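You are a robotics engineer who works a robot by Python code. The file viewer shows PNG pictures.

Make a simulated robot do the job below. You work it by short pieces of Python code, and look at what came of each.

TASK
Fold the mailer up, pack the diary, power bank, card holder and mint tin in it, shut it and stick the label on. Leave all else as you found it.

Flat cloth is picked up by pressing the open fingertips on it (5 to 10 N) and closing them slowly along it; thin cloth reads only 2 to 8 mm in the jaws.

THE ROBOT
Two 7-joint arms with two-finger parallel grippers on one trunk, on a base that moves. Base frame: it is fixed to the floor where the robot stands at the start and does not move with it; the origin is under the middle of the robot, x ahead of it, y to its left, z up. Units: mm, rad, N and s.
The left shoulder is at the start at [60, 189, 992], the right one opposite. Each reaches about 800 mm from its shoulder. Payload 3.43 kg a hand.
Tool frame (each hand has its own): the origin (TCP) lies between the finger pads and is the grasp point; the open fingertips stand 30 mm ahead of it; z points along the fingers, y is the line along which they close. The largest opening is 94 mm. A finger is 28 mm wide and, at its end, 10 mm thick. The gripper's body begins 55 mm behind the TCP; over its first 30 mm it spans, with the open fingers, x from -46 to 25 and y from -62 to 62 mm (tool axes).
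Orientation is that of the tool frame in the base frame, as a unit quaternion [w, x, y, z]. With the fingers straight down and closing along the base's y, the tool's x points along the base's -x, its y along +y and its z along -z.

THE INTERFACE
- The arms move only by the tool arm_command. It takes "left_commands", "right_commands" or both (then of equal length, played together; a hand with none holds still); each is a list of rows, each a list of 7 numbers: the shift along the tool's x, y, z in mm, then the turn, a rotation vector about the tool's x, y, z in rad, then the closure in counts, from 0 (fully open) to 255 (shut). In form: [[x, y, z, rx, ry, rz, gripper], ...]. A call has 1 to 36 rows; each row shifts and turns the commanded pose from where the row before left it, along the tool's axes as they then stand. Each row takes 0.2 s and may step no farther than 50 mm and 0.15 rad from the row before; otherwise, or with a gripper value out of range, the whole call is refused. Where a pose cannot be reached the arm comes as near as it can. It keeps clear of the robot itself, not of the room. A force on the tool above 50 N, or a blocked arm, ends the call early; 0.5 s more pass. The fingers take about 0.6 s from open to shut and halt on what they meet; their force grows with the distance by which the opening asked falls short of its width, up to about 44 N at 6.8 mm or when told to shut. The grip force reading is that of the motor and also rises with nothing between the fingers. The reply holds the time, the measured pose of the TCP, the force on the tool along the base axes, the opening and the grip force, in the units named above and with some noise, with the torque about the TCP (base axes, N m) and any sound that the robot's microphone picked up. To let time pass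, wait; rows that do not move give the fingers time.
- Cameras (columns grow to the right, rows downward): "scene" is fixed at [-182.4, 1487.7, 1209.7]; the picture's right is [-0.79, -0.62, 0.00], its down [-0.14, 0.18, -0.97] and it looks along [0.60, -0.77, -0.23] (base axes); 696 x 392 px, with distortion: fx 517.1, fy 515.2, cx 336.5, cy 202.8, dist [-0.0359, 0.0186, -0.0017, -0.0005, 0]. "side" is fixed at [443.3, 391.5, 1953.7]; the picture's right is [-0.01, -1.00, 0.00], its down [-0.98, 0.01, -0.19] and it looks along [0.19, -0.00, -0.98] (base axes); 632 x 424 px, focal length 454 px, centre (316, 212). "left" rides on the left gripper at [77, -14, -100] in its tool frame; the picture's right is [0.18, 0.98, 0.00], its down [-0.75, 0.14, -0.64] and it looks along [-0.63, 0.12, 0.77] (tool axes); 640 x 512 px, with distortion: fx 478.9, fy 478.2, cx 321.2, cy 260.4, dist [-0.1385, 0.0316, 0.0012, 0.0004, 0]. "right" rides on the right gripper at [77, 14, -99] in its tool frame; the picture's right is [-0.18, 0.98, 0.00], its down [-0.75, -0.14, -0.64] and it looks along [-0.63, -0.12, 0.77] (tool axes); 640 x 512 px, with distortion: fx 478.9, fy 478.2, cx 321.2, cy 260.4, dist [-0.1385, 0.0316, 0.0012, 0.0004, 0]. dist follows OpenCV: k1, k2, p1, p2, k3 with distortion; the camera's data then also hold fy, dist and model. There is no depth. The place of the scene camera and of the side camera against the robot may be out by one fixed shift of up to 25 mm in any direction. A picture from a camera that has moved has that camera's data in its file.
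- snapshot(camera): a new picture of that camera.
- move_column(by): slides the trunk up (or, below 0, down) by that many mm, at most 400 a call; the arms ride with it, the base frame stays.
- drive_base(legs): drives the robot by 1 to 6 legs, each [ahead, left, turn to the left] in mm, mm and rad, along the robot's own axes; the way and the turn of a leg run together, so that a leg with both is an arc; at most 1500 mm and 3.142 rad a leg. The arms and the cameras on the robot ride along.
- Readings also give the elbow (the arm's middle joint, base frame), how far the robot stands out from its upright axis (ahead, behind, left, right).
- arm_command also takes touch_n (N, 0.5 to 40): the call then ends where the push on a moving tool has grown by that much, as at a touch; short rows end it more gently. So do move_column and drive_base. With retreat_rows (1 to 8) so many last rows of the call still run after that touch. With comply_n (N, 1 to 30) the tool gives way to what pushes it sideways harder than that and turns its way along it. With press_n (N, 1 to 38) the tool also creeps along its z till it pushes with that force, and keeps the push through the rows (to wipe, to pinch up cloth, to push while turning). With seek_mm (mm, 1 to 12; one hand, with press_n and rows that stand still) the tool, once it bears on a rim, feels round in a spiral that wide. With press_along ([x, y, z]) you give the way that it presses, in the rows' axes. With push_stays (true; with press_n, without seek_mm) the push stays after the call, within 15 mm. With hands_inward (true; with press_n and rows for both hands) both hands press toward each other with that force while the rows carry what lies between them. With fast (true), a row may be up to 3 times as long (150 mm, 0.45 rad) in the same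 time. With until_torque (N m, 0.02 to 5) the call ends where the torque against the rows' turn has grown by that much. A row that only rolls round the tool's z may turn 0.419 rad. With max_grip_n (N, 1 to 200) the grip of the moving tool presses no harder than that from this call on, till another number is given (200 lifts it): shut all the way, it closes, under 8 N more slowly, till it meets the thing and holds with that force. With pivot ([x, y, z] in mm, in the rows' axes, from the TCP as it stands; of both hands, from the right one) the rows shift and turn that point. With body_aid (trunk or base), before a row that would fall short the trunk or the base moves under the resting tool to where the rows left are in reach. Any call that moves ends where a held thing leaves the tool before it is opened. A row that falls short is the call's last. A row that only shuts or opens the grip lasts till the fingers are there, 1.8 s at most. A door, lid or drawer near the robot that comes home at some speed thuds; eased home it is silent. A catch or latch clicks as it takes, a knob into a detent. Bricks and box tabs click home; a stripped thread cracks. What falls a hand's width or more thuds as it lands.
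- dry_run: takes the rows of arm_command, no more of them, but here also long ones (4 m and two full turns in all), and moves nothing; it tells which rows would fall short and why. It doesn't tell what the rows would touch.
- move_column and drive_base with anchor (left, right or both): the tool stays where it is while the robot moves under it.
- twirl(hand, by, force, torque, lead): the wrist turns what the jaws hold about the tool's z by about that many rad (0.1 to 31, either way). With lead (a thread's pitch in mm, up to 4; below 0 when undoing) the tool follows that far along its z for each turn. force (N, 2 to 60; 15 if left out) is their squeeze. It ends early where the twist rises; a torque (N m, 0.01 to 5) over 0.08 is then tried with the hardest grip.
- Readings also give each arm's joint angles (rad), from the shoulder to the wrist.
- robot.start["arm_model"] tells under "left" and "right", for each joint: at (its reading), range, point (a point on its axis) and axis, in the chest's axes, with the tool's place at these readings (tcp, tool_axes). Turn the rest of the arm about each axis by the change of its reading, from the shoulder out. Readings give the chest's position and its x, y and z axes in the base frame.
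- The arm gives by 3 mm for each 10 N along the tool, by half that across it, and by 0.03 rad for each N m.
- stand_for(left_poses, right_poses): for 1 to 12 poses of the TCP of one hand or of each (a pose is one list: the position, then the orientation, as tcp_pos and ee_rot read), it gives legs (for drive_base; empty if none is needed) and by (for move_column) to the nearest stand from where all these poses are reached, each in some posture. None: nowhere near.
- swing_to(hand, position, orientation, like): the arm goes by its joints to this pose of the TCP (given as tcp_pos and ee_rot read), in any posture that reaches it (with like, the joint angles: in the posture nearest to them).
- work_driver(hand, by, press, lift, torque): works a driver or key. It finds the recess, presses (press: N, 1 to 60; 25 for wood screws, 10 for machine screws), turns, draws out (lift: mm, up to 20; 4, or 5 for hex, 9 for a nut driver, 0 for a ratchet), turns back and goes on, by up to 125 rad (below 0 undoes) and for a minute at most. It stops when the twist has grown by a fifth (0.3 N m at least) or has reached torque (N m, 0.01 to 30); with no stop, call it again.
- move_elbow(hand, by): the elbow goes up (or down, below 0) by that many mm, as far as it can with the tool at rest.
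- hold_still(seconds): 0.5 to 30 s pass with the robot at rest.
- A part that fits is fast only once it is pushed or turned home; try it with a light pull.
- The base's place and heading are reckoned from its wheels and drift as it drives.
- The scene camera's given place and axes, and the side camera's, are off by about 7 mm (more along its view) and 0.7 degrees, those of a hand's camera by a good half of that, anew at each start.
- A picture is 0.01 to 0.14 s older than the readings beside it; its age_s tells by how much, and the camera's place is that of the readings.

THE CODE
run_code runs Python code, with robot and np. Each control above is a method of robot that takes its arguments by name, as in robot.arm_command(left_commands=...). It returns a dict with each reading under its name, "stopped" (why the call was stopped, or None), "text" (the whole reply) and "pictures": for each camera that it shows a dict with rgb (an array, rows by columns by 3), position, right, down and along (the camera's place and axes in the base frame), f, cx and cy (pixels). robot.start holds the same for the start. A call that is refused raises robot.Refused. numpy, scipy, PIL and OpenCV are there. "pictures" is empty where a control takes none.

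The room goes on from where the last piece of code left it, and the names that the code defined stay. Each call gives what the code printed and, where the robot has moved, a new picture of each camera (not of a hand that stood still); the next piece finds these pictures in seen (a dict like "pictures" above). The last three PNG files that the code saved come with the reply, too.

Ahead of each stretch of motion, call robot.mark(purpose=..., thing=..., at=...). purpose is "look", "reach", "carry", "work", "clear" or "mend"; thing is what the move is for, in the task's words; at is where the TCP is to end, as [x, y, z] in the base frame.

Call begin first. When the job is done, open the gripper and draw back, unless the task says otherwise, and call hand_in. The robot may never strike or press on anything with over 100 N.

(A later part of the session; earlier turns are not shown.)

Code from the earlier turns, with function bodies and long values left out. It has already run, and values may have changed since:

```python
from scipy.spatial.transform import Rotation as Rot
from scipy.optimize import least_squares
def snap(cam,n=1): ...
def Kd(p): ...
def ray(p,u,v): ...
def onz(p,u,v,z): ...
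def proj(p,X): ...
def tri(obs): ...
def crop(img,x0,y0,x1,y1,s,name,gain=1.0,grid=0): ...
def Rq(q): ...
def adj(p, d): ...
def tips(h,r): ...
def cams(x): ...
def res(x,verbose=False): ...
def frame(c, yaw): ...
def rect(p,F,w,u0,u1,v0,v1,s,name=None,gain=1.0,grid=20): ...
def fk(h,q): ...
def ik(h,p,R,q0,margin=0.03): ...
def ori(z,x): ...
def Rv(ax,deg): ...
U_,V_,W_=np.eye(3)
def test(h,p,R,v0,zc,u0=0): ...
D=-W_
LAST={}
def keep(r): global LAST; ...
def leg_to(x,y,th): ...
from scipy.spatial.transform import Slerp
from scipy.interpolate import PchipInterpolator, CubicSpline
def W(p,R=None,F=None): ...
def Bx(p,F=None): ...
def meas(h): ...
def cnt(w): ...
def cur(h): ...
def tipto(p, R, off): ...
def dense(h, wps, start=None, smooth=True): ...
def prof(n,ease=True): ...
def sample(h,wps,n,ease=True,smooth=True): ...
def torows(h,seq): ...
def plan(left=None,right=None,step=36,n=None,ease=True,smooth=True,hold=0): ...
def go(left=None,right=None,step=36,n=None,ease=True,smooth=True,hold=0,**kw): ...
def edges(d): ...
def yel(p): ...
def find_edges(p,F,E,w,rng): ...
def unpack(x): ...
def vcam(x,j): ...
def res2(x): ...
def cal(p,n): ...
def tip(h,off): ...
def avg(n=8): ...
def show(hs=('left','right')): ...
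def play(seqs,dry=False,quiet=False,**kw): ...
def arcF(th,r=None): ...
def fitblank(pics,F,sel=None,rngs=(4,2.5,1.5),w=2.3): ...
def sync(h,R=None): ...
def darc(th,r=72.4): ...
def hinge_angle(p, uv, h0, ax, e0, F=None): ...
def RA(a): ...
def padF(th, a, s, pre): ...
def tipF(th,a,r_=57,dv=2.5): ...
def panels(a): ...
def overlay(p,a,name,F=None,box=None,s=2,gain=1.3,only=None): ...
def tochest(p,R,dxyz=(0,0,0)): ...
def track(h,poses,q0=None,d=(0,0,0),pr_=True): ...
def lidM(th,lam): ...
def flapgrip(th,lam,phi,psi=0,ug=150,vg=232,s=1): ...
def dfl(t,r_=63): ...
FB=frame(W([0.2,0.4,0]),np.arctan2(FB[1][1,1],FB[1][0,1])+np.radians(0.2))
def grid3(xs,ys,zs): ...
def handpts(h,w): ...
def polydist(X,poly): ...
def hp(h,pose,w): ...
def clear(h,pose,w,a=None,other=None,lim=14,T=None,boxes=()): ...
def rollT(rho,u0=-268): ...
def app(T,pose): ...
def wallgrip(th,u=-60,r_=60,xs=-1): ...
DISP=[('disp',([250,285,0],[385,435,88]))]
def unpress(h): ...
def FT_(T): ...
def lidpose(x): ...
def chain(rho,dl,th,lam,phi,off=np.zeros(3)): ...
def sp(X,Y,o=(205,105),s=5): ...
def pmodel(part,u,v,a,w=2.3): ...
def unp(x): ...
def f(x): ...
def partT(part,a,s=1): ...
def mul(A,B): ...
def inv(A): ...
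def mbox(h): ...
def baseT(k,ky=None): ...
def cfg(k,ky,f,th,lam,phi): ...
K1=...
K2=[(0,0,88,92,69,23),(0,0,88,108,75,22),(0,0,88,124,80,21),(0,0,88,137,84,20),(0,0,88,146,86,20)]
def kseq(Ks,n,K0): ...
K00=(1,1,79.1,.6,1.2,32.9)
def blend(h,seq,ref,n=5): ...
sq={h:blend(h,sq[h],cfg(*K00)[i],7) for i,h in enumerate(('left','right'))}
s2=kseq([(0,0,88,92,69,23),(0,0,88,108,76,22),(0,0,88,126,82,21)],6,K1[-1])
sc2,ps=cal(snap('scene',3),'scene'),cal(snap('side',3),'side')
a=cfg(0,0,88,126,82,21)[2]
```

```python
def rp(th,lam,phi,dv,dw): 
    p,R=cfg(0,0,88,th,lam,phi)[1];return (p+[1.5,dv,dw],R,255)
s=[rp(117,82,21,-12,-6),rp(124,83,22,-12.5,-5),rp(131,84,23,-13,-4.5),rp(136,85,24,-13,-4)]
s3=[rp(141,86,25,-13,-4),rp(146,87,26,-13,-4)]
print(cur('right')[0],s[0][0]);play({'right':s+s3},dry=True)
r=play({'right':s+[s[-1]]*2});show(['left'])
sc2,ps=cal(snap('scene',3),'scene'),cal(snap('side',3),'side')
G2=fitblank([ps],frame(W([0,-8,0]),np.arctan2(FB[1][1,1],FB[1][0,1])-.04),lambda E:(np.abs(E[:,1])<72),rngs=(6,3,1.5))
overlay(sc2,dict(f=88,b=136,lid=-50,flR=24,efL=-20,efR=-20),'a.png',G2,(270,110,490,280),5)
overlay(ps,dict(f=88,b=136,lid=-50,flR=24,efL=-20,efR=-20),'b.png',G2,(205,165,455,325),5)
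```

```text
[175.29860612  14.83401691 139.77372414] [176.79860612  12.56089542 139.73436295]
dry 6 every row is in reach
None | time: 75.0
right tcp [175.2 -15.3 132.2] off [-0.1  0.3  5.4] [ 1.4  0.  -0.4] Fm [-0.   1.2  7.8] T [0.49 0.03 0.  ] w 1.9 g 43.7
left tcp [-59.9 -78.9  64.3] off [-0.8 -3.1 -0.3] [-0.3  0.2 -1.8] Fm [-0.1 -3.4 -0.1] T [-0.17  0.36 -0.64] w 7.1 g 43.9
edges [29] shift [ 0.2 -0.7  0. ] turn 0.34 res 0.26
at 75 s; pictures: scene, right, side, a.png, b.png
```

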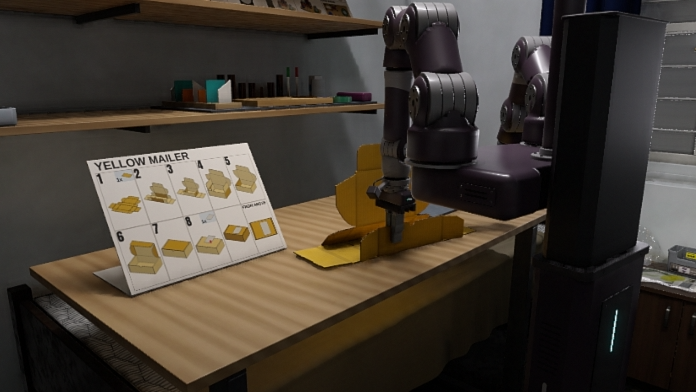

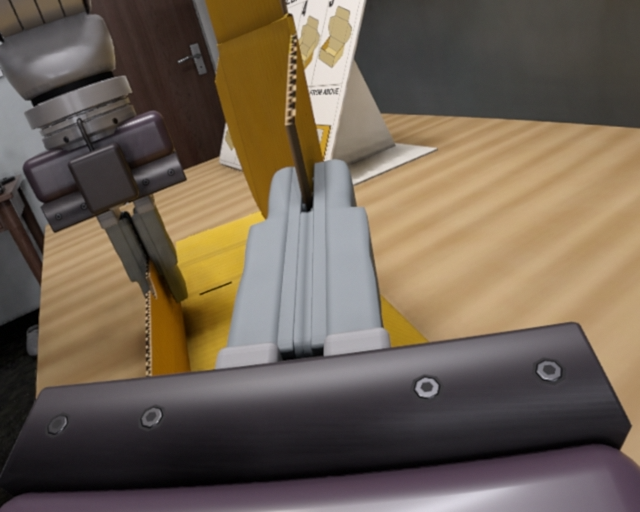

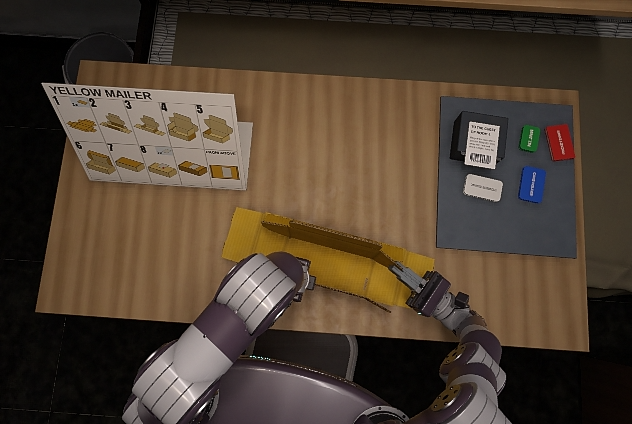

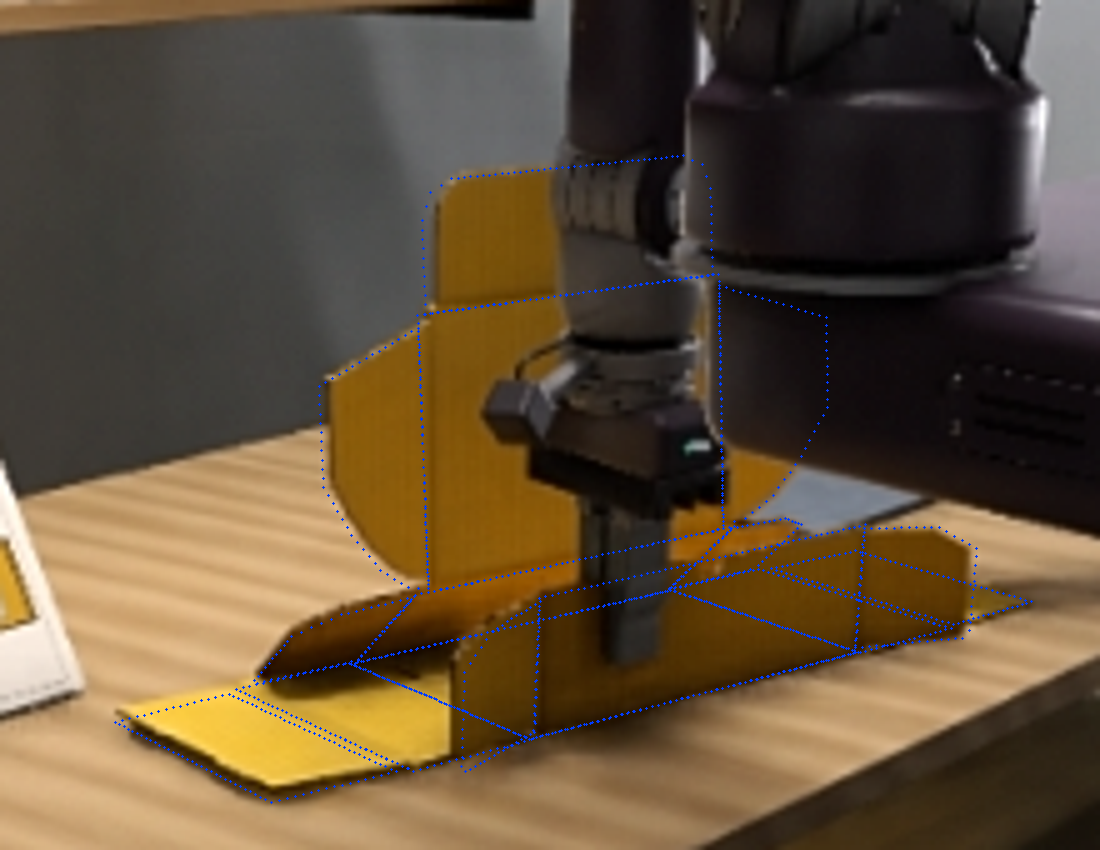

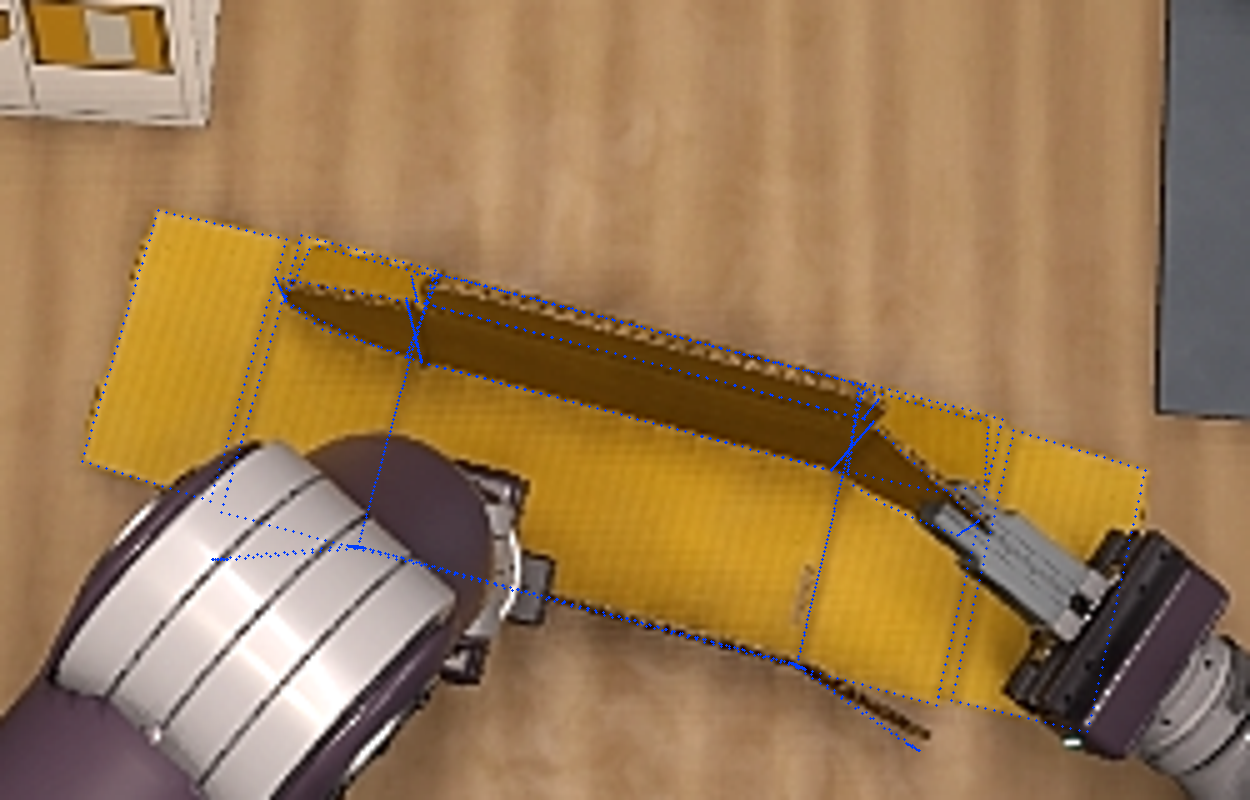

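```python
s=[rp(141,86,25,-12.5,-4),rp(146,87,26,-12.5,-4),rp(149,87,26,-12.5,-4)]
r=play({'right':s+[s[-1]]*3});show(['left'])
s=[rp(144,86,25,-12,-3),rp(134,84,23,-10,-2),rp(121,79,20,-7,-1),rp(107,72,17,-5,-1),rp(94,65,14,-3,-1),rp(84,59,12,-2,-1),rp(79,56,11,-2,-1)]
play({'right':s},dry=True)
r=play({'right':s+[s[-1]]*2});show(['left'])
sc2,ps=cal(snap('scene',3),'scene'),cal(snap('side',3),'side')
G2=fitblank([ps],FB,lambda E:(np.abs(E[:,1])<72),rngs=(8,4,2,1.5))
a=dict(f=88,b=79,lid=-23,flR=11,efL=-20,efR=-20)
overlay(sc2,a,'a.png',G2,(270,110,490,280),5)
overlay(ps,a,'b.png',G2,(205,125,455,325),5)
```

```text
None | time: 76.3
right tcp [173.1 -31.2 121.9] off [-1.1 -1.   8.9] [ 2.7  0.6 -0.4] Fm [-2.3  3.2 25.1] T [ 1.19  0.24 -0.09] w 2.4 g 43.7
left tcp [-60.2 -79.6  64.5] off [-1.1 -3.8 -0.1] [ 0.   0.6 -1.6] Fm [ 2.1 -3.   3.5] T [-0.11  0.48 -0.64] w 7.1 g 43.9
dry 7 every row is in reach
None | time: 79.0
right tcp [178.  118.3 145.9] off [-2.4  1.7  2.7] [ 0.1  0.  -0. ] Fm [-0.6 -0.2 -0.7] T [-0.07 -0.05  0.04] w 1.9 g 43.4
left tcp [-58.4 -75.9  64.2] off [ 0.7 -0.  -0.4] [ 0.3 -0.2 -0.6] Fm [ 1.4  0.1 -0.2] T [-0.03  0.05 -0.26] w 7.1 g 44.4
edges [47] shift [ 0.  -2.3  0. ] turn -0.19 res 0.3
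at 79 s; pictures: scene, right, side, a.png, b.png
```

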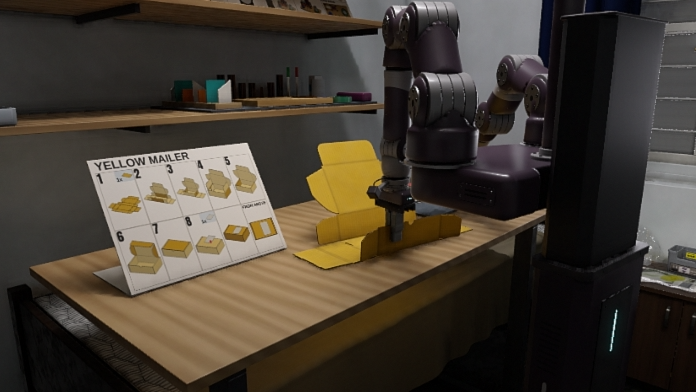

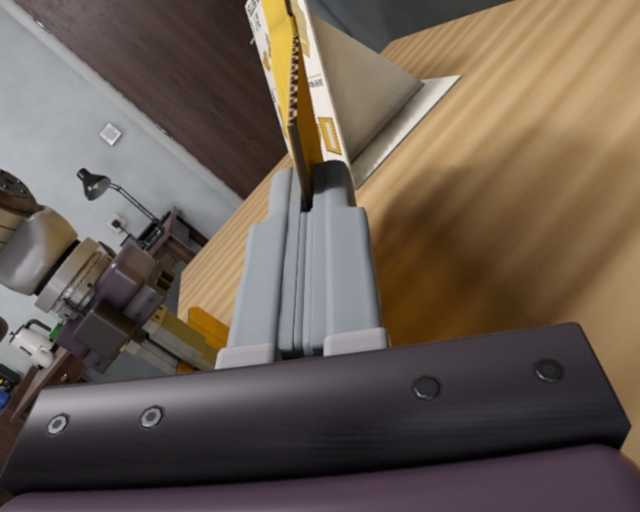

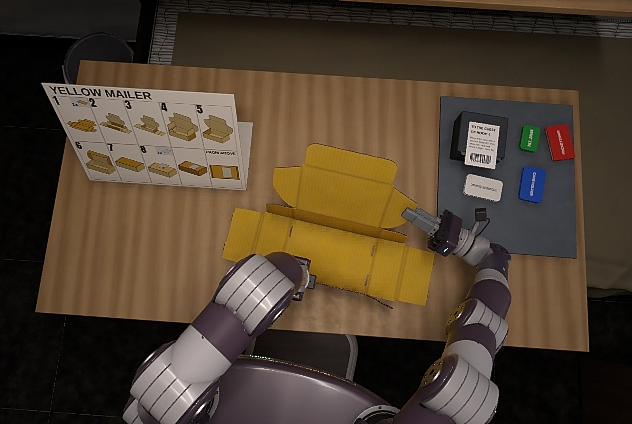

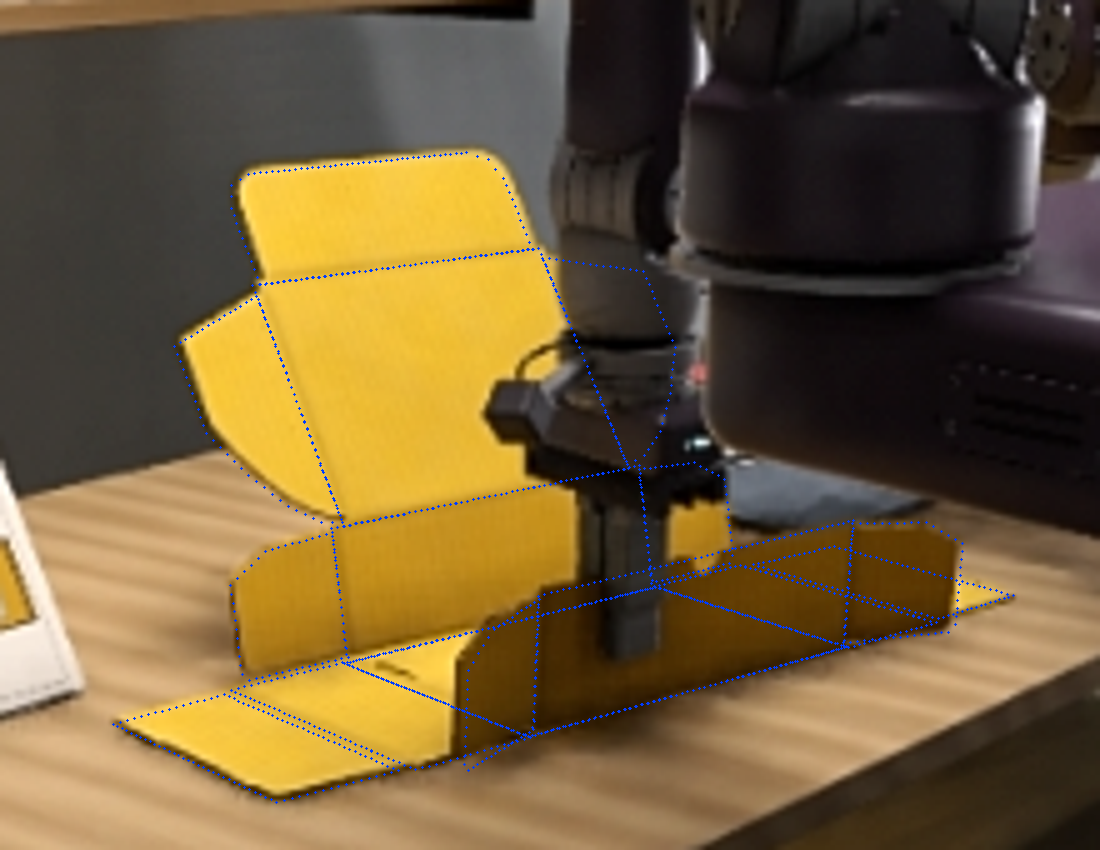

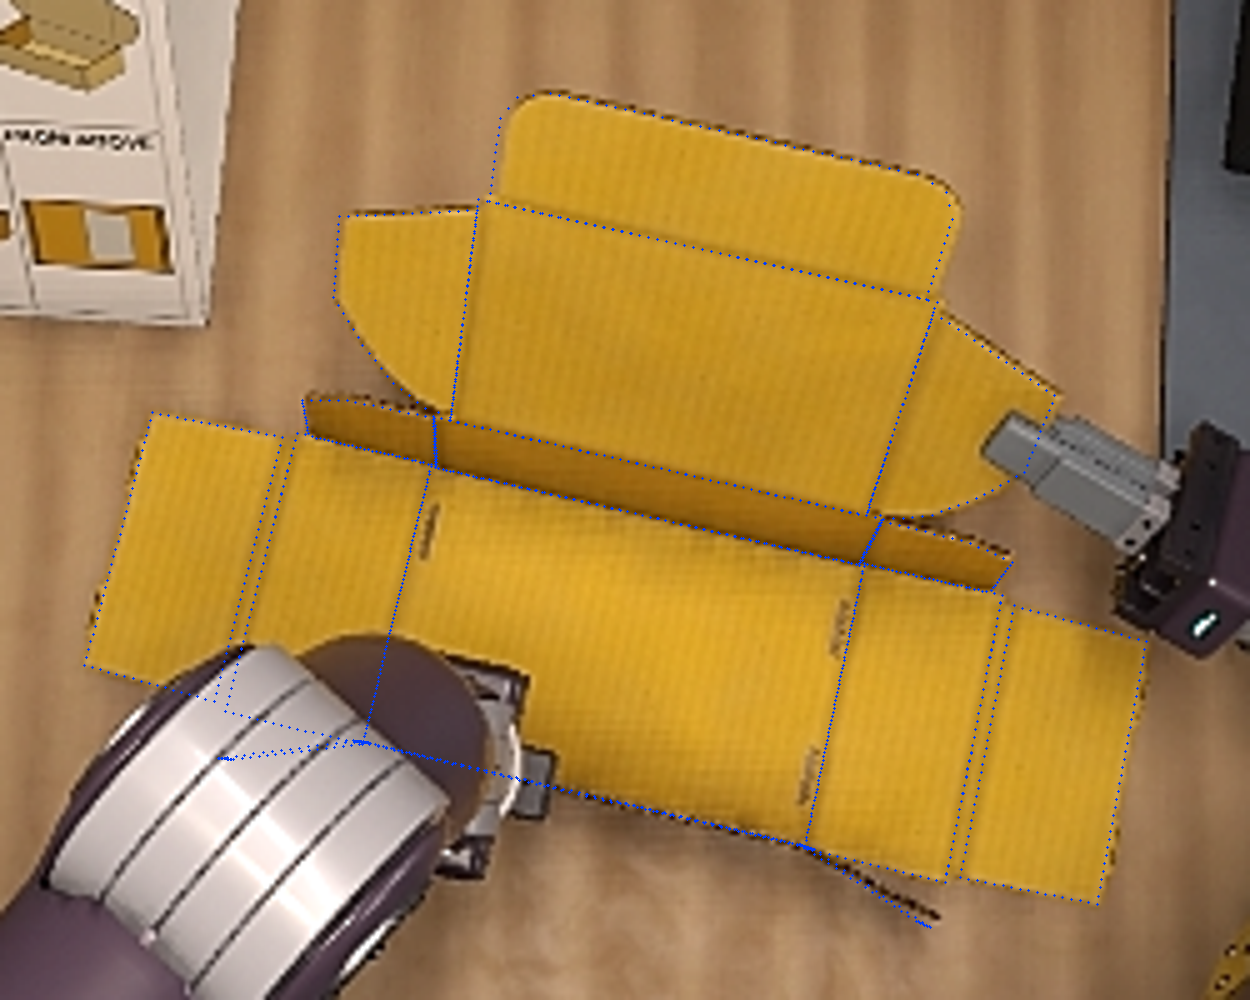

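```python
FB=frame(W([0,-2,0]),np.arctan2(FB[1][1,1],FB[1][0,1])-np.radians(0.2))
print(LAST['right_joint angles'],LAST['left_joint angles'])
def RS(al,s=1,be=0):  # fingers down, leaning inward by al; camera toward the robot
    return Rv(U_,be)@Rv(s*V_,al)@ori(D,-V_)
print(RS(40).round(2))
def tipset(w=0): return grid3([-14,14],[-w/2-10,w/2+10],[30])
def earpose(q,s,ang_,wall,R,r_=48,h=24):
    # closed fingertips touching the ear's outer face; q=+1 back, -1 front
    a={'b':wall,'f':wall,'ebR':ang_,'ebL':ang_,'efR':ang_,'efL':ang_};part='eb' if q>0 else 'ef'
    P0=pmodel(part,s*(113+r_),q*(73.6+h),a,0);n=pmodel(part,s*(113+r_),q*(73.6+h),a,-1)-P0
    C=tipset()@R.T;c=C.mean(0);k=((C-c)@n).min()
    tipc=P0-k*n;tipc[2]=h+2
    return tipc-c,R,255
RE=RS(38)
A0=dict(f=88,b=77,lid=-22,flR=11,efR=-20,efL=-20)
Lp=('left',cur('left'),7)
for t in(-12,0,30,60,90,120,150,160):
    p=earpose(1,1,t,80,RE);print(t,p[0].round(),clear('right',p,0,dict(A0,ebR=max(t,0),b=80),Lp,lim=12))
for t in(-32,0,30,60,90,120,150):
    p=earpose(-1,1,t,88,RE);print(t,p[0].round(),clear('right',p,0,dict(A0,ebR=80,efR=max(t,-20)),Lp,lim=12))
for q0 in([0,1,.2,1.,1.5,.7,-1],[0,1,.2,1.,-1.5,-1,2]):
    track('right',[earpose(1,1,t,80,RE) for t in(-12,60,150)]+[earpose(-1,1,t,88,RE) for t in(-30,60,150)]+[([240,0,60],RS(50)),([130,0,150],RS(45)),([110,0,50],RS(0))],q0);print()
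```

```text
[0.468, 1.227, 0.922, 0.379, -1.655, -1.756, -1.944] [-0.504, 0.552, 0.707, 1.84, -0.949, -0.014, -0.122]
[[ 0.   -0.77 -0.64]
 [-1.    0.    0.  ]
 [ 0.    0.64 -0.77]]
-12 [175. 102.  50.] ['f+/ebR 4', 'f-/ebR 5']
0 [179.  94.  50.] ['f+/ebR 0', 'f-/ebR 0']
30 [182.  69.  50.] ['f+/ebR 1', 'f-/ebR 6']
60 [169.  44.  50.] ['f+/ebR 2', 'f-/ebR 9']
90 [140.  30.  50.] ['f+/ebR 1', 'f-/ebR 9']
120 [120.  30.  50.] ['f+/ebR 0', 'f-/ebR 7']
150 [98. 40. 50.] ['f+/ebR 0', 'f-/ebR 3', 'body/flR 6']
160 [92. 47. 50.] ['f+/ebR 0', 'f-/ebR 2', 'body/flR 0']
-32 [ 163. -114.   50.] ['f+/efR 4', 'f-/efR 2']
0 [179. -90.  50.] ['f+/efR 0', 'f-/efR 0']
30 [182. -66.  50.] ['f+/efR 1', 'f-/efR 5']
60 [169. -40.  50.] ['f+/efR 1', 'f-/efR 8']
90 [140. -26.  50.] ['f+/efR 1', 'f-/efR 9']
120 [120. -25.  50.] ['f+/efR 1', 'f-/efR 8']
150 [ 98. -36.  50.] ['f+/efR 1', 'f-/efR 5']
[ 0.28  1.14  0.32  1.21  0.86  0.9  -0.98] 0.0
[ 0.31  0.98  0.47  1.41  0.97  0.79 -1.19] 0.0
[ 0.14  0.92  0.54  1.46  1.17  0.72 -1.23] 0.0
[ 0.48  0.65  0.9   1.72  1.25  0.61 -1.77] 0.0
[ 0.39  0.78  0.72  1.59  1.11  0.69 -1.49] 0.0
[ 0.17  0.72  0.8   1.59  1.36  0.67 -1.53] 0.0
[ 0.58  1.35 -0.21  1.82  0.9   0.93 -1.4 ] 10.7
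[ 0.29  1.02 -0.21  2.16  1.13  0.85 -1.35] 0.0
[-0.18  1.11 -0.17  2.13 -0.01  0.07  0.19] 0.0

[ 0.28  1.14  0.32  1.21 -2.29 -0.9   2.16] 0.0
[ 0.31  0.98  0.47  1.41 -2.17 -0.79  1.95] 0.0
[ 0.14  0.92  0.54  1.46 -1.97 -0.72  1.91] 0.0
[ 0.48  0.65  0.9   1.73 -1.89 -0.61  1.37] 0.0
[ 0.39  0.78  0.72  1.59 -2.03 -0.69  1.65] 0.0
[ 0.17  0.72  0.8   1.59 -1.78 -0.67  1.61] 0.0
[ 0.59  1.01  0.54  1.29 -2.32 -1.06  1.85] 0.0
[ 0.29  0.58  0.62  1.67 -2.09 -0.89  1.91] 0.0
[-0.17  1.14 -0.21  2.16 -2.8  -0.05  2.97] 4.0
at 79 s; pictures: none, as the robot has not moved
```

```python
def fkbox(h,q):
    p,R,_,_=fk(h,q);Cx=np.array(LAST['chest axes']).T
    return Bx(np.array(LAST['chest position'])+Cx@p),FB[1].T@Cx@R
p0,R0=cur('right');ret=(p0-R0[:,2]*48+[0,0,6],R0)
hovE=(np.array([228,112,108.]),RE)
qa=track('right',[ret])[0][0];qb=track('right',[hovE],[0.28,1.14,.32,1.21,.86,.9,-.98])[0][0]
for t in np.linspace(0,1,9):
    P_=fkbox('right',qa+(qb-qa)*t);print(P_[0].round(),P_[1][:,2].round(2),clear('right',P_,16,A0,Lp,lim=25,boxes=DISP))
```

```text
[ 0.57  1.28  0.86  0.35 -1.73 -1.82 -1.91] 0.0
[ 0.38  1.26 -0.21  1.56  0.77  0.93 -0.96] 10.0
[226. 105. 144.] [-0.95  0.29  0.1 ] []
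[264. 198. 141.] [-0.75  0.66  0.01] []
[328. 262. 132.] [-0.41  0.9  -0.11] ['f+/disp 18']
[394. 283. 112.] [-0.05  0.95 -0.29] ['f+/disp 2', 'f-/disp 17']
[437. 265.  82.] [ 0.2   0.82 -0.53] []
[439. 220.  52.] [ 0.26  0.57 -0.78] ['f+/table 17']
[395. 169.  38.] [ 0.1   0.31 -0.95] ['f+/table 2', 'f-/table 9']
[316. 128.  54.] [-0.22  0.11 -0.97] ['f+/table 24', 'f-/table 19']
[226. 109. 107.] [-0.59  0.03 -0.81] []
at 79 s; pictures: none, as the robot has not moved
```

```python
def RS2(al,be=0,s=1): return Rv(U_,be)@Rv(s*V_,al)@ori(D,V_)
def tipset(w=0): return grid3([-14,14],[-w/2-10,w/2+10],[30])
EB=[(-14,40,5),(10,40,6),(35,40,10),(60,38,16),(85,36,22),(110,34,28),(132,32,30),(150,30,32),(160,30,32)]
eb=[earpose(1,1,t,80,RS2(al,be)) for t,al,be in EB]
for (t,al,be),p in zip(EB,eb): print(t,p[0].round(),clear('right',p,0,dict(A0,ebR=max(t,0),b=80),Lp,lim=14))
EF=[(-34,36,6),(-10,36,5),(20,36,4),(50,35,2),(80,34,0),(110,32,0),(135,30,0),(151,30,0)]
ef=[earpose(-1,1,t,88,RS2(al,be)) for t,al,be in EF]
for (t,al,be),p in zip(EF,ef): print(t,p[0].round(),clear('right',p,0,dict(A0,ebR=80,efR=max(t,-20)),Lp,lim=14))
ret=(p0-R0[:,2]*32+[0,0,3],R0,cnt(14))
sl=Slerp([0,1],Rot.from_matrix([R0,eb[0][1]]))
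Rw=[(p0,R0,cnt(14)),ret,([226,118,112],sl(.5).as_matrix(),255),(eb[0][0]+[24,6,26],sl(.92).as_matrix(),255),eb[0]]
sq=plan(right=Rw[1:],step=34)
for i,p in enumerate(sq['right']):
    c=clear('right',p,94*(1-p[2]/255),A0,Lp,lim=10,boxes=DISP)
    if c: print(i,c)
o=track('right',eb+ef+[([240,0,60],RS2(50,5)),([130,0,150],RS2(45,8)),([110,-5,50],RS2(0,10))],pr_=False);print([round(e) for q,e in o],o[-1][0].round(1))
play({'right':sq['right']+eb},dry=True)
```

```text
-14 [175. 101.  49.] ['f+/ebR 3', 'f-/ebR 2', 'body/flR 14']
10 [183.  84.  49.] ['f+/ebR 2', 'f-/ebR 0']
35 [182.  61.  49.] ['f+/ebR 8', 'f-/ebR 1']
60 [169.  38.  49.] ['f+/ebR 10', 'f+/oR 14', 'f-/ebR 2']
85 [145.  22.  49.] ['f+/ebR 10', 'f+/oR 13', 'f-/ebR 1']
110 [124.  18.  48.] ['f+/ebR 7', 'f+/oR 12', 'f-/ebR 1']
132 [106.  22.  48.] ['f+/ebR 4', 'f-/ebR 0']
150 [92. 30. 48.] ['f+/ebR 2', 'f-/ebR 0']
160 [87. 38. 48.] ['f+/b 12', 'f+/ebR 0', 'f-/ebR 1']
-34 [ 161. -118.   50.] ['f+/efR 6', 'f-/efR 10']
-10 [ 175. -101.   50.] ['f+/efR 0', 'f-/efR 1']
20 [182. -76.  50.] ['f+/efR 4', 'f-/efR 1']
50 [174. -49.  51.] ['f+/efR 7', 'f-/efR 1']
80 [150. -29.  51.] ['f+/efR 9', 'f-/efR 1']
110 [125. -25.  51.] ['f+/efR 9', 'f-/efR 1']
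135 [106. -28.  52.] ['f+/efR 7', 'f-/efR 1']
151 [ 94. -36.  52.] ['f+/efR 5', 'f-/efR 1']
0 ['f+/flR 0', 'f-/flR 5']
11 ['f+/ebR 10', 'f-/ebR 8']
12 ['f+/ebR 4', 'f-/ebR 1']
13 ['f+/ebR 1', 'f-/ebR 1']
[0, 0, 0, 0, 0, 0, 0, 0, 0, 0, 0, 0, 0, 0, 0, 0, 0, 0, 0, 0] [-0.2  0.4  1.1  1.5 -1.8  0.  -1.2]
dry 23 every row is in reach
at 79 s; pictures: scene, side
```

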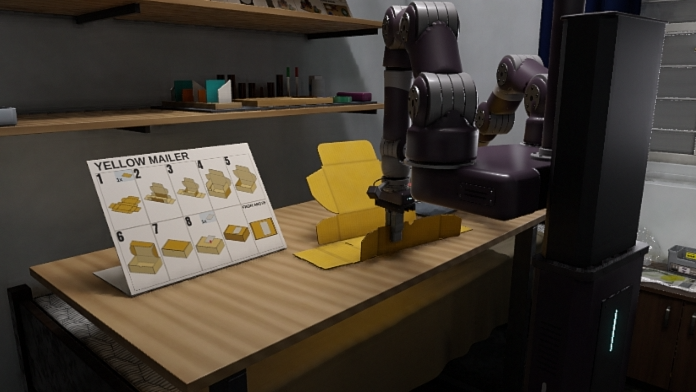

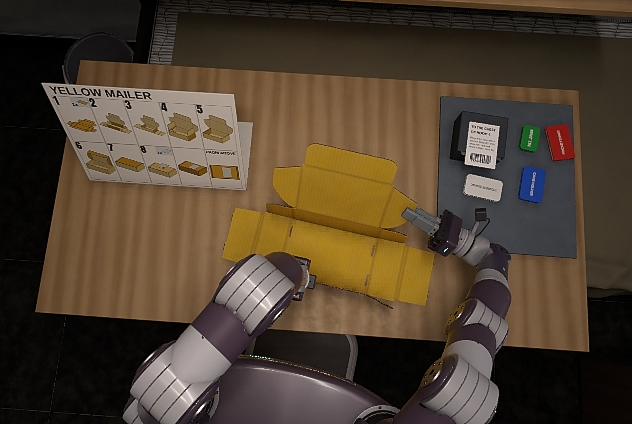

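```python
e0=earpose(1,1,-30,77,RS2(42,4));print(e0[0])
Rw=[ret,([228,122,110],sl(.5).as_matrix(),255),(e0[0]+[24,6,22],e0[1],255)]
sq=plan(right=Rw,step=36);sq['right']=[(p0,R0,cnt(14))]+sq['right']
robot.mark(purpose='reach',thing='mailer back right ear',at=W(Rw[-1][0]).tolist())
r=play(sq);show(['left'])
sc2,ps,pr=cal(snap('scene',3),'scene'),cal(snap('side',3),'side'),cal(snap('right',3),'right')
a=dict(f=88,b=77,lid=-23,flR=11,efL=-15,efR=-20)
overlay(sc2,a,'a.png',FB,(270,110,490,280),5)
overlay(ps,a,'b.png',FB,(205,125,455,325),5)
overlay(pr,a,'c.png',FB,None,2,1.0)
```

```text
[167.2601098  113.28856125  48.24003686]
None | time: 82.5
right tcp [190.5 118.9  72.2] off [-0.8 -0.4  2. ] [ 0.2  0.5 -0.2] F [0.2 0.5 1.3] T [ 0.01 -0.03  0.  ] w 0.0 g 31.4
left tcp [-58.7 -74.5  65.4] off [ 0.1 -0.5  0.8] [ 0.1  0.1 -0.2] F [-0.4 -0.3  0.1] T [-0.02 -0.1  -0.02] w 7.1 g 43.5
at 82 s; pictures: scene, right, side, a.png, b.png, c.png
```

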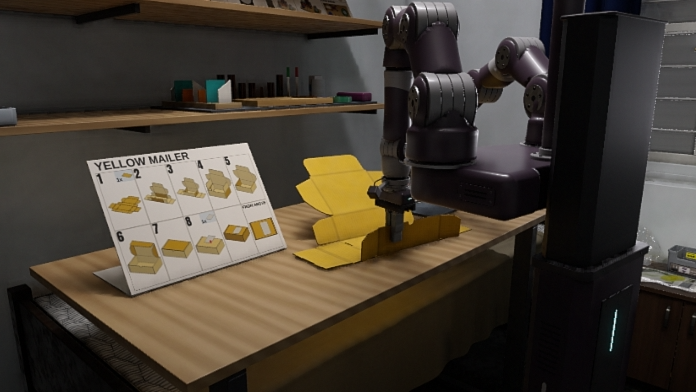

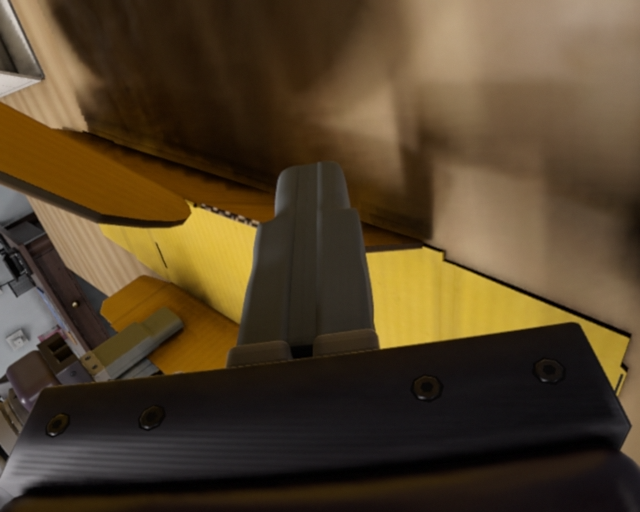

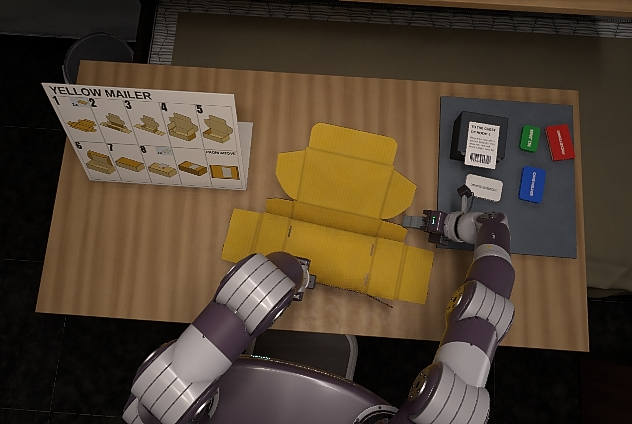

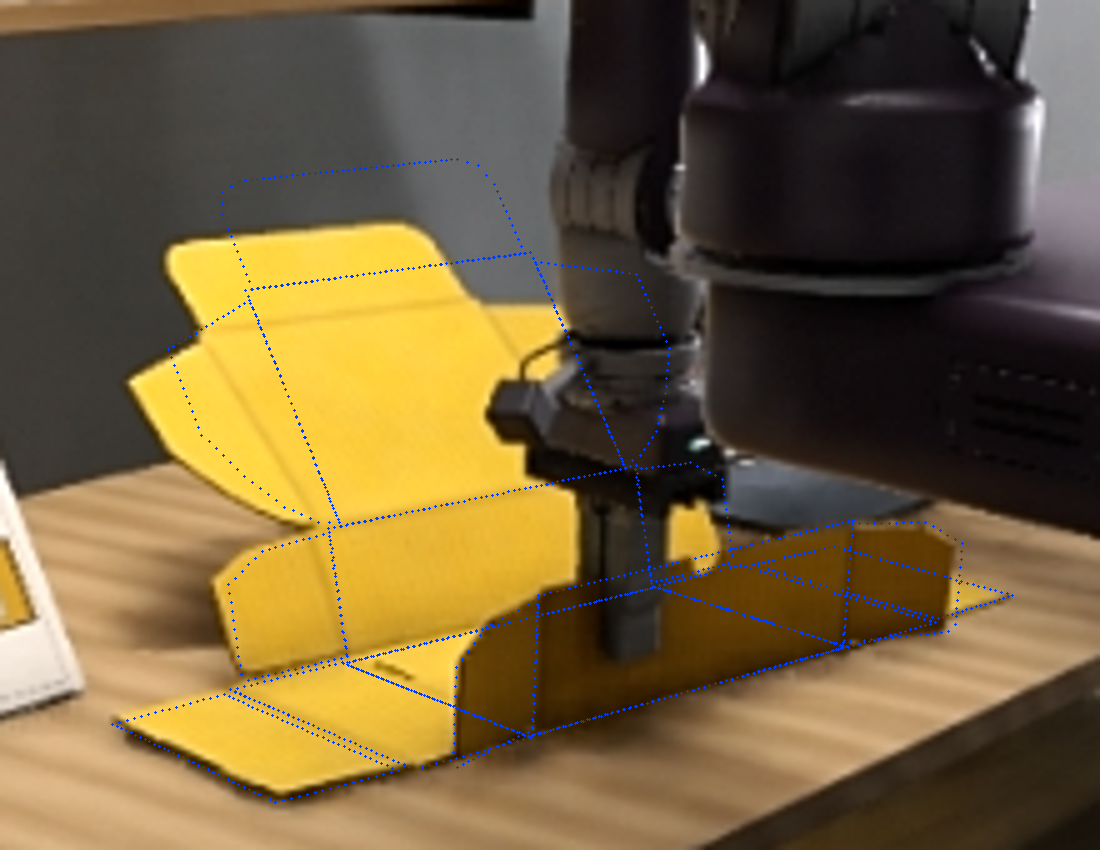

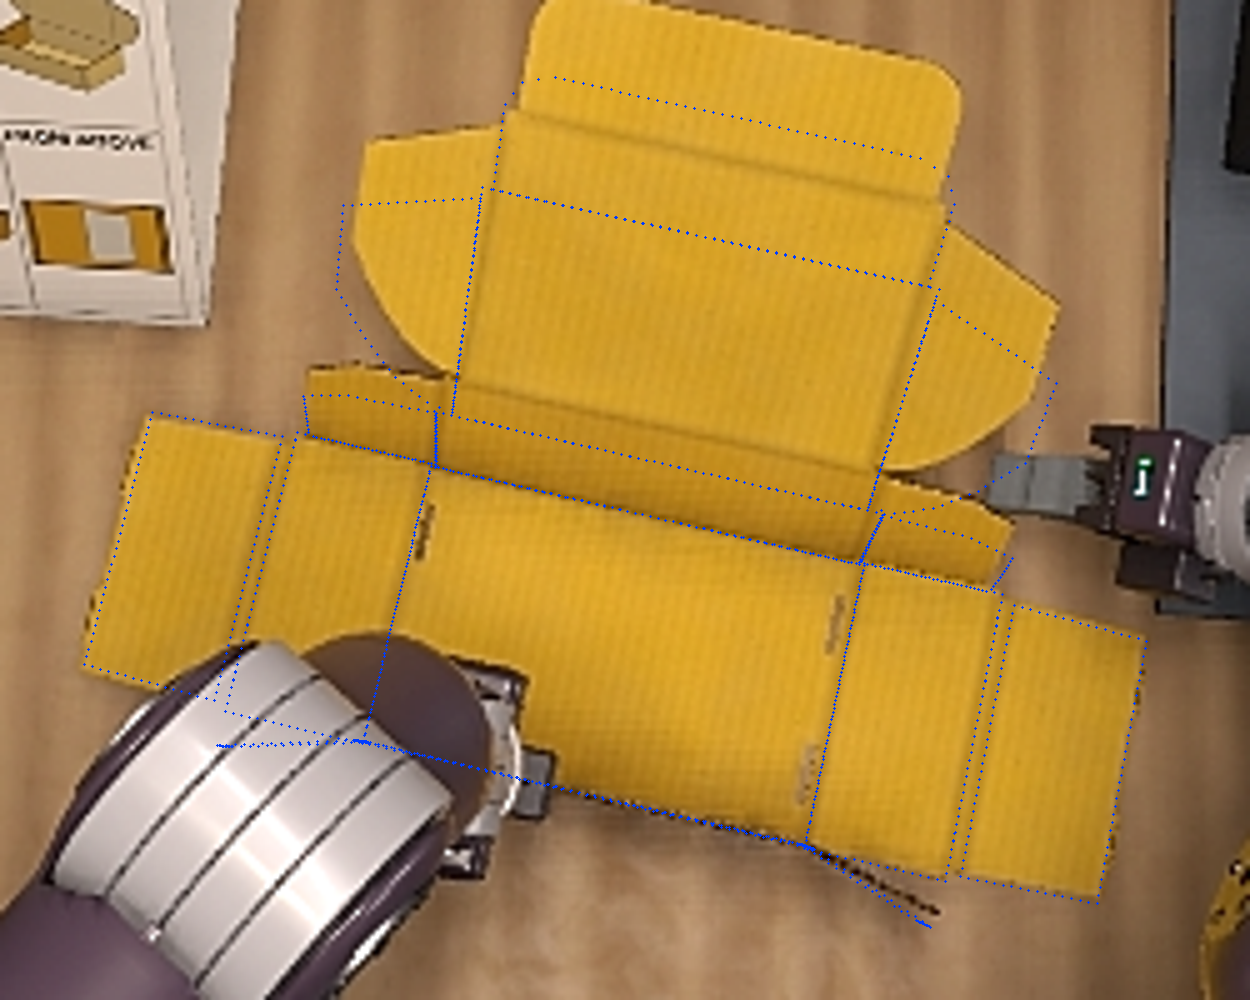

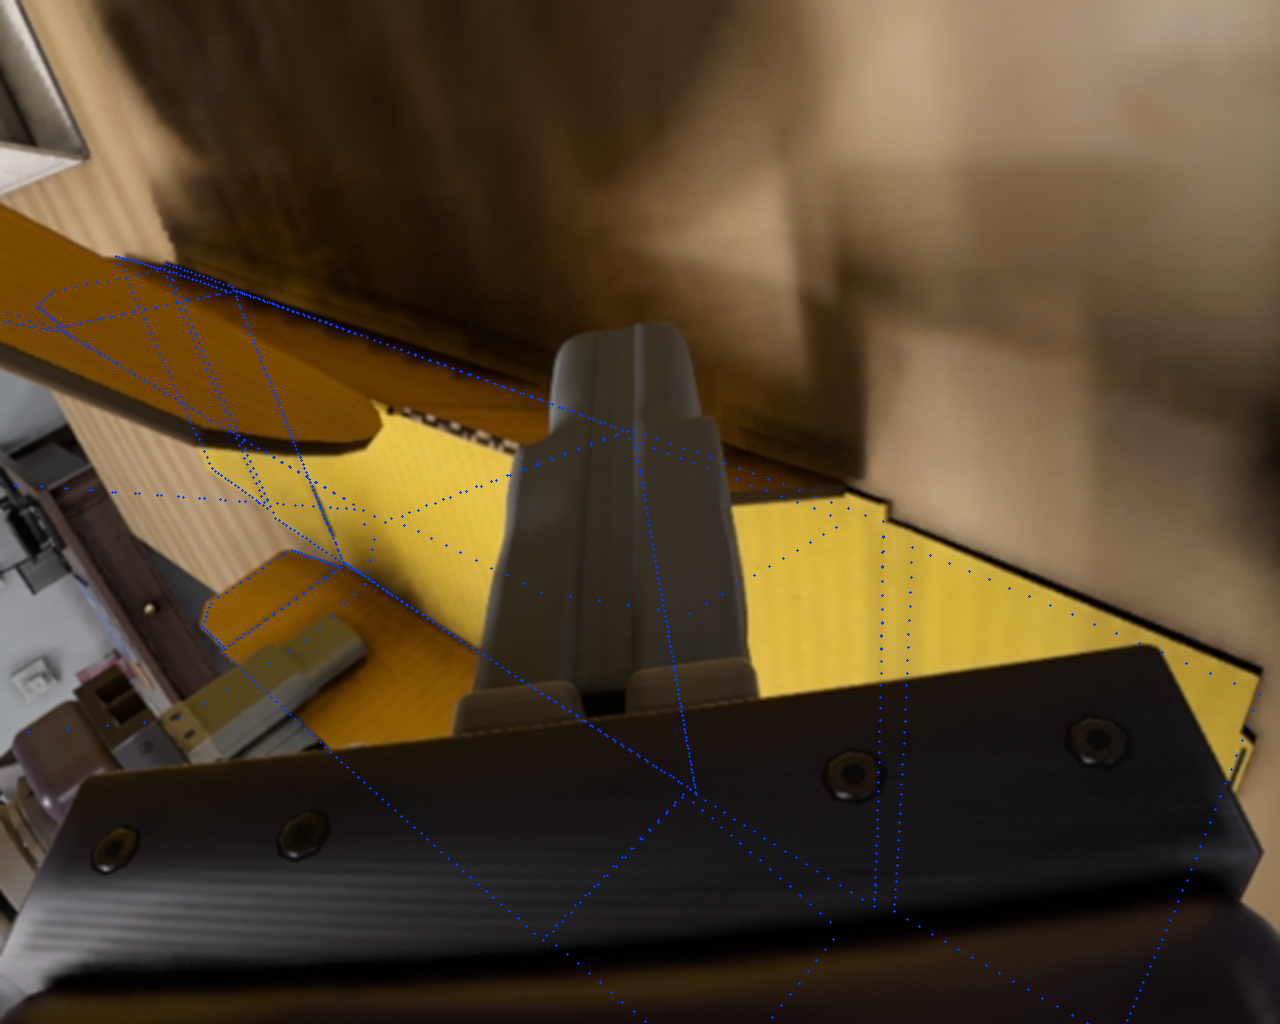

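```python
def fitang(obs,a0,keys,F=None,pose=False):
    F=F or FB;y0=np.arctan2(F[1][1,1],F[1][0,1])
    def mk(x): return frame(W([x[-3],x[-2],0],F=F),y0+np.radians(x[-1]))
    def f(x):
        a=dict(a0,**dict(zip(keys,x)));G=mk(x)
        return np.r_[np.concatenate([proj(p,W(pmodel(part,u,v,a),F=G))[0]-uv for p,part,u,v,uv in obs]),x[-3:]/(np.array([10,10,3.]) if pose else np.array([.5,.5,.2]))]
    s=least_squares(f,np.r_[[a0.get(k,0) for k in keys],0,0,0],loss='soft_l1');print(dict(zip(keys,s.x.round(1))),s.x[-3:].round(1),s.fun.round(1))
    return dict(a0,**dict(zip(keys,s.x))),mk(s.x)
o1=(205,125);o2=(270,110)
A0,_=fitang([(ps,'lid',-105,148.5,sp(455,375,o1)),(ps,'lid',105,148.5,sp(880,470,o1)),(ps,'lid',-105.6,290.5,sp(508,110,o1)),(ps,'lid',105.6,290.5,sp(945,204,o1)),(ps,'fl',168,262,sp(1060,303,o1)),(ps,'fl',-168,262,sp(367,143,o1)),
(ps,'eb',182,128,sp(1014,522,o1)),(ps,'eb',-182,128,sp(310,369,o1)),(ps,'ef',182,-128,sp(939,912,o1)),(sc2,'fl',-168,262,sp(128,382,o2)),(sc2,'eb',-182,128,sp(213,582,o2)),(sc2,'ef',-182,-128,sp(457,664,o2)),(sc2,'lid',-105.6,290.5,sp(200,330,o2))],dict(A0,b=60),['b','lid','flR','flL','ebR','ebL','efR','efL'])
EB=[(5,62,41,4),(25,68,40,5),(45,70,38,7),(68,68,36,10),(90,62,34,13),(112,57,31,16),(132,53,28,18),(146,51,26,20),(153,50,26,20)]
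def earpose(q,s,ang_,wall,R,r_=46,h=27):
    a={'b':wall,'f':wall,'ebR':ang_,'ebL':ang_,'efR':ang_,'efL':ang_};part='eb' if q>0 else 'ef'
    P0=pmodel(part,s*(113+r_),q*(73.6+h),a,0);n=pmodel(part,s*(113+r_),q*(73.6+h),a,-1)-P0
    C=tipset()@R.T;c=C.mean(0);k=((C-c)@n).min()
    return P0-k*n-c,R,255
eb=[earpose(1,1,t,wl,RS2(al,be)) for t,wl,al,be in EB];e0=earpose(1,1,-16,60,RS2(42,4));print(e0[0],clear('right',e0,0,A0,Lp,lim=14))
for (t,wl,al,be),p in zip(EB,eb): print(t,p[0].round(),clear('right',p,0,dict(A0,ebR=t,b=wl),Lp,lim=14))
```

```text
{'b': np.float64(57.9), 'lid': np.float64(-17.6), 'flR': np.float64(10.0), 'flL': np.float64(4.5), 'ebR': np.float64(-4.2), 'ebL': np.float64(1.6), 'efR': np.float64(-14.3), 'efL': np.float64(-15.7)} [-0.1  0.1  0. ] [ 1.6 -0.2 -1.1 -0.5 -0.3  0.6  0.7  1.4  0.4  0.1  0.3  0.2  0.4  0.
  0.3  0.6 -0.1 -0.1  0.3  0.2 -0.1  1.8 -0.2  1.2 -0.7  1.3 -0.2  0.3
  0.2]
[173.4729161  108.05966175  33.77377577] ['f+/table 4', 'f+/ebR 0', 'f-/table 11', 'f-/ebR 0']
5 [180.  96.  41.] ['f+/table 11', 'f+/ebR 0', 'f+/oR 13', 'f-/ebR 0']
25 [182.  79.  50.] ['f+/ebR 6', 'f-/ebR 0']
45 [176.  61.  57.] ['f+/ebR 9', 'f-/ebR 1']
68 [161.  45.  64.] ['f+/ebR 10', 'f-/ebR 1']
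90 [139.  40.  71.] ['f+/ebR 9', 'f-/ebR 1']
112 [121.  42.  74.] ['f+/ebR 7', 'f-/ebR 1']
132 [104.  49.  73.] ['f+/ebR 5', 'f-/ebR 1']
146 [93. 56. 68.] ['f+/ebR 2', 'f-/ebR 1']
153 [89. 60. 65.] ['f+/ebR 1', 'f-/ebR 0']
at 82 s; pictures: none, as the robot has not moved
```

```python
eb=[earpose(1,1,t,wl,RS2(al,be),46,30) for t,wl,al,be in EB]
robot.mark(purpose='work',thing='mailer back right ear (fold in)',at=W(eb[-1][0]).tolist())
s=sample('right',[([182,111,54],RS2(42,4),255)]+eb,13);s+=[s[-1]]*3
play({'right':s},dry=True)
r=play({'right':s});show(['left'])
ps=cal(snap('side',3),'side');sc2=cal(snap('scene',3),'scene')
overlay(ps,dict(A0,b=50,ebR=150),'a.png',FB,(255,125,455,325),5)
overlay(sc2,dict(A0,b=50,ebR=150),'b.png',FB,(270,130,490,280),5)
```

```text
dry 16 every row is in reach
None | time: 86.4
right tcp [86.9 62.1 71.1] off [-1.9 -0.   3.6] [ 0.3 -0.1 -0.1] Fm [ 0.8 -0.1  0.3] T [ 0.04 -0.   -0.02] w 0.0 g 31.3
left tcp [-59.1 -74.3  65.5] off [-0.2 -0.2  0.9] [0.1 0.1 0.1] Fm [-1.   0.1  0.1] T [ 0.05 -0.12  0.2 ] w 7.1 g 43.8
at 86 s; pictures: scene, right, side, a.png, b.png
```

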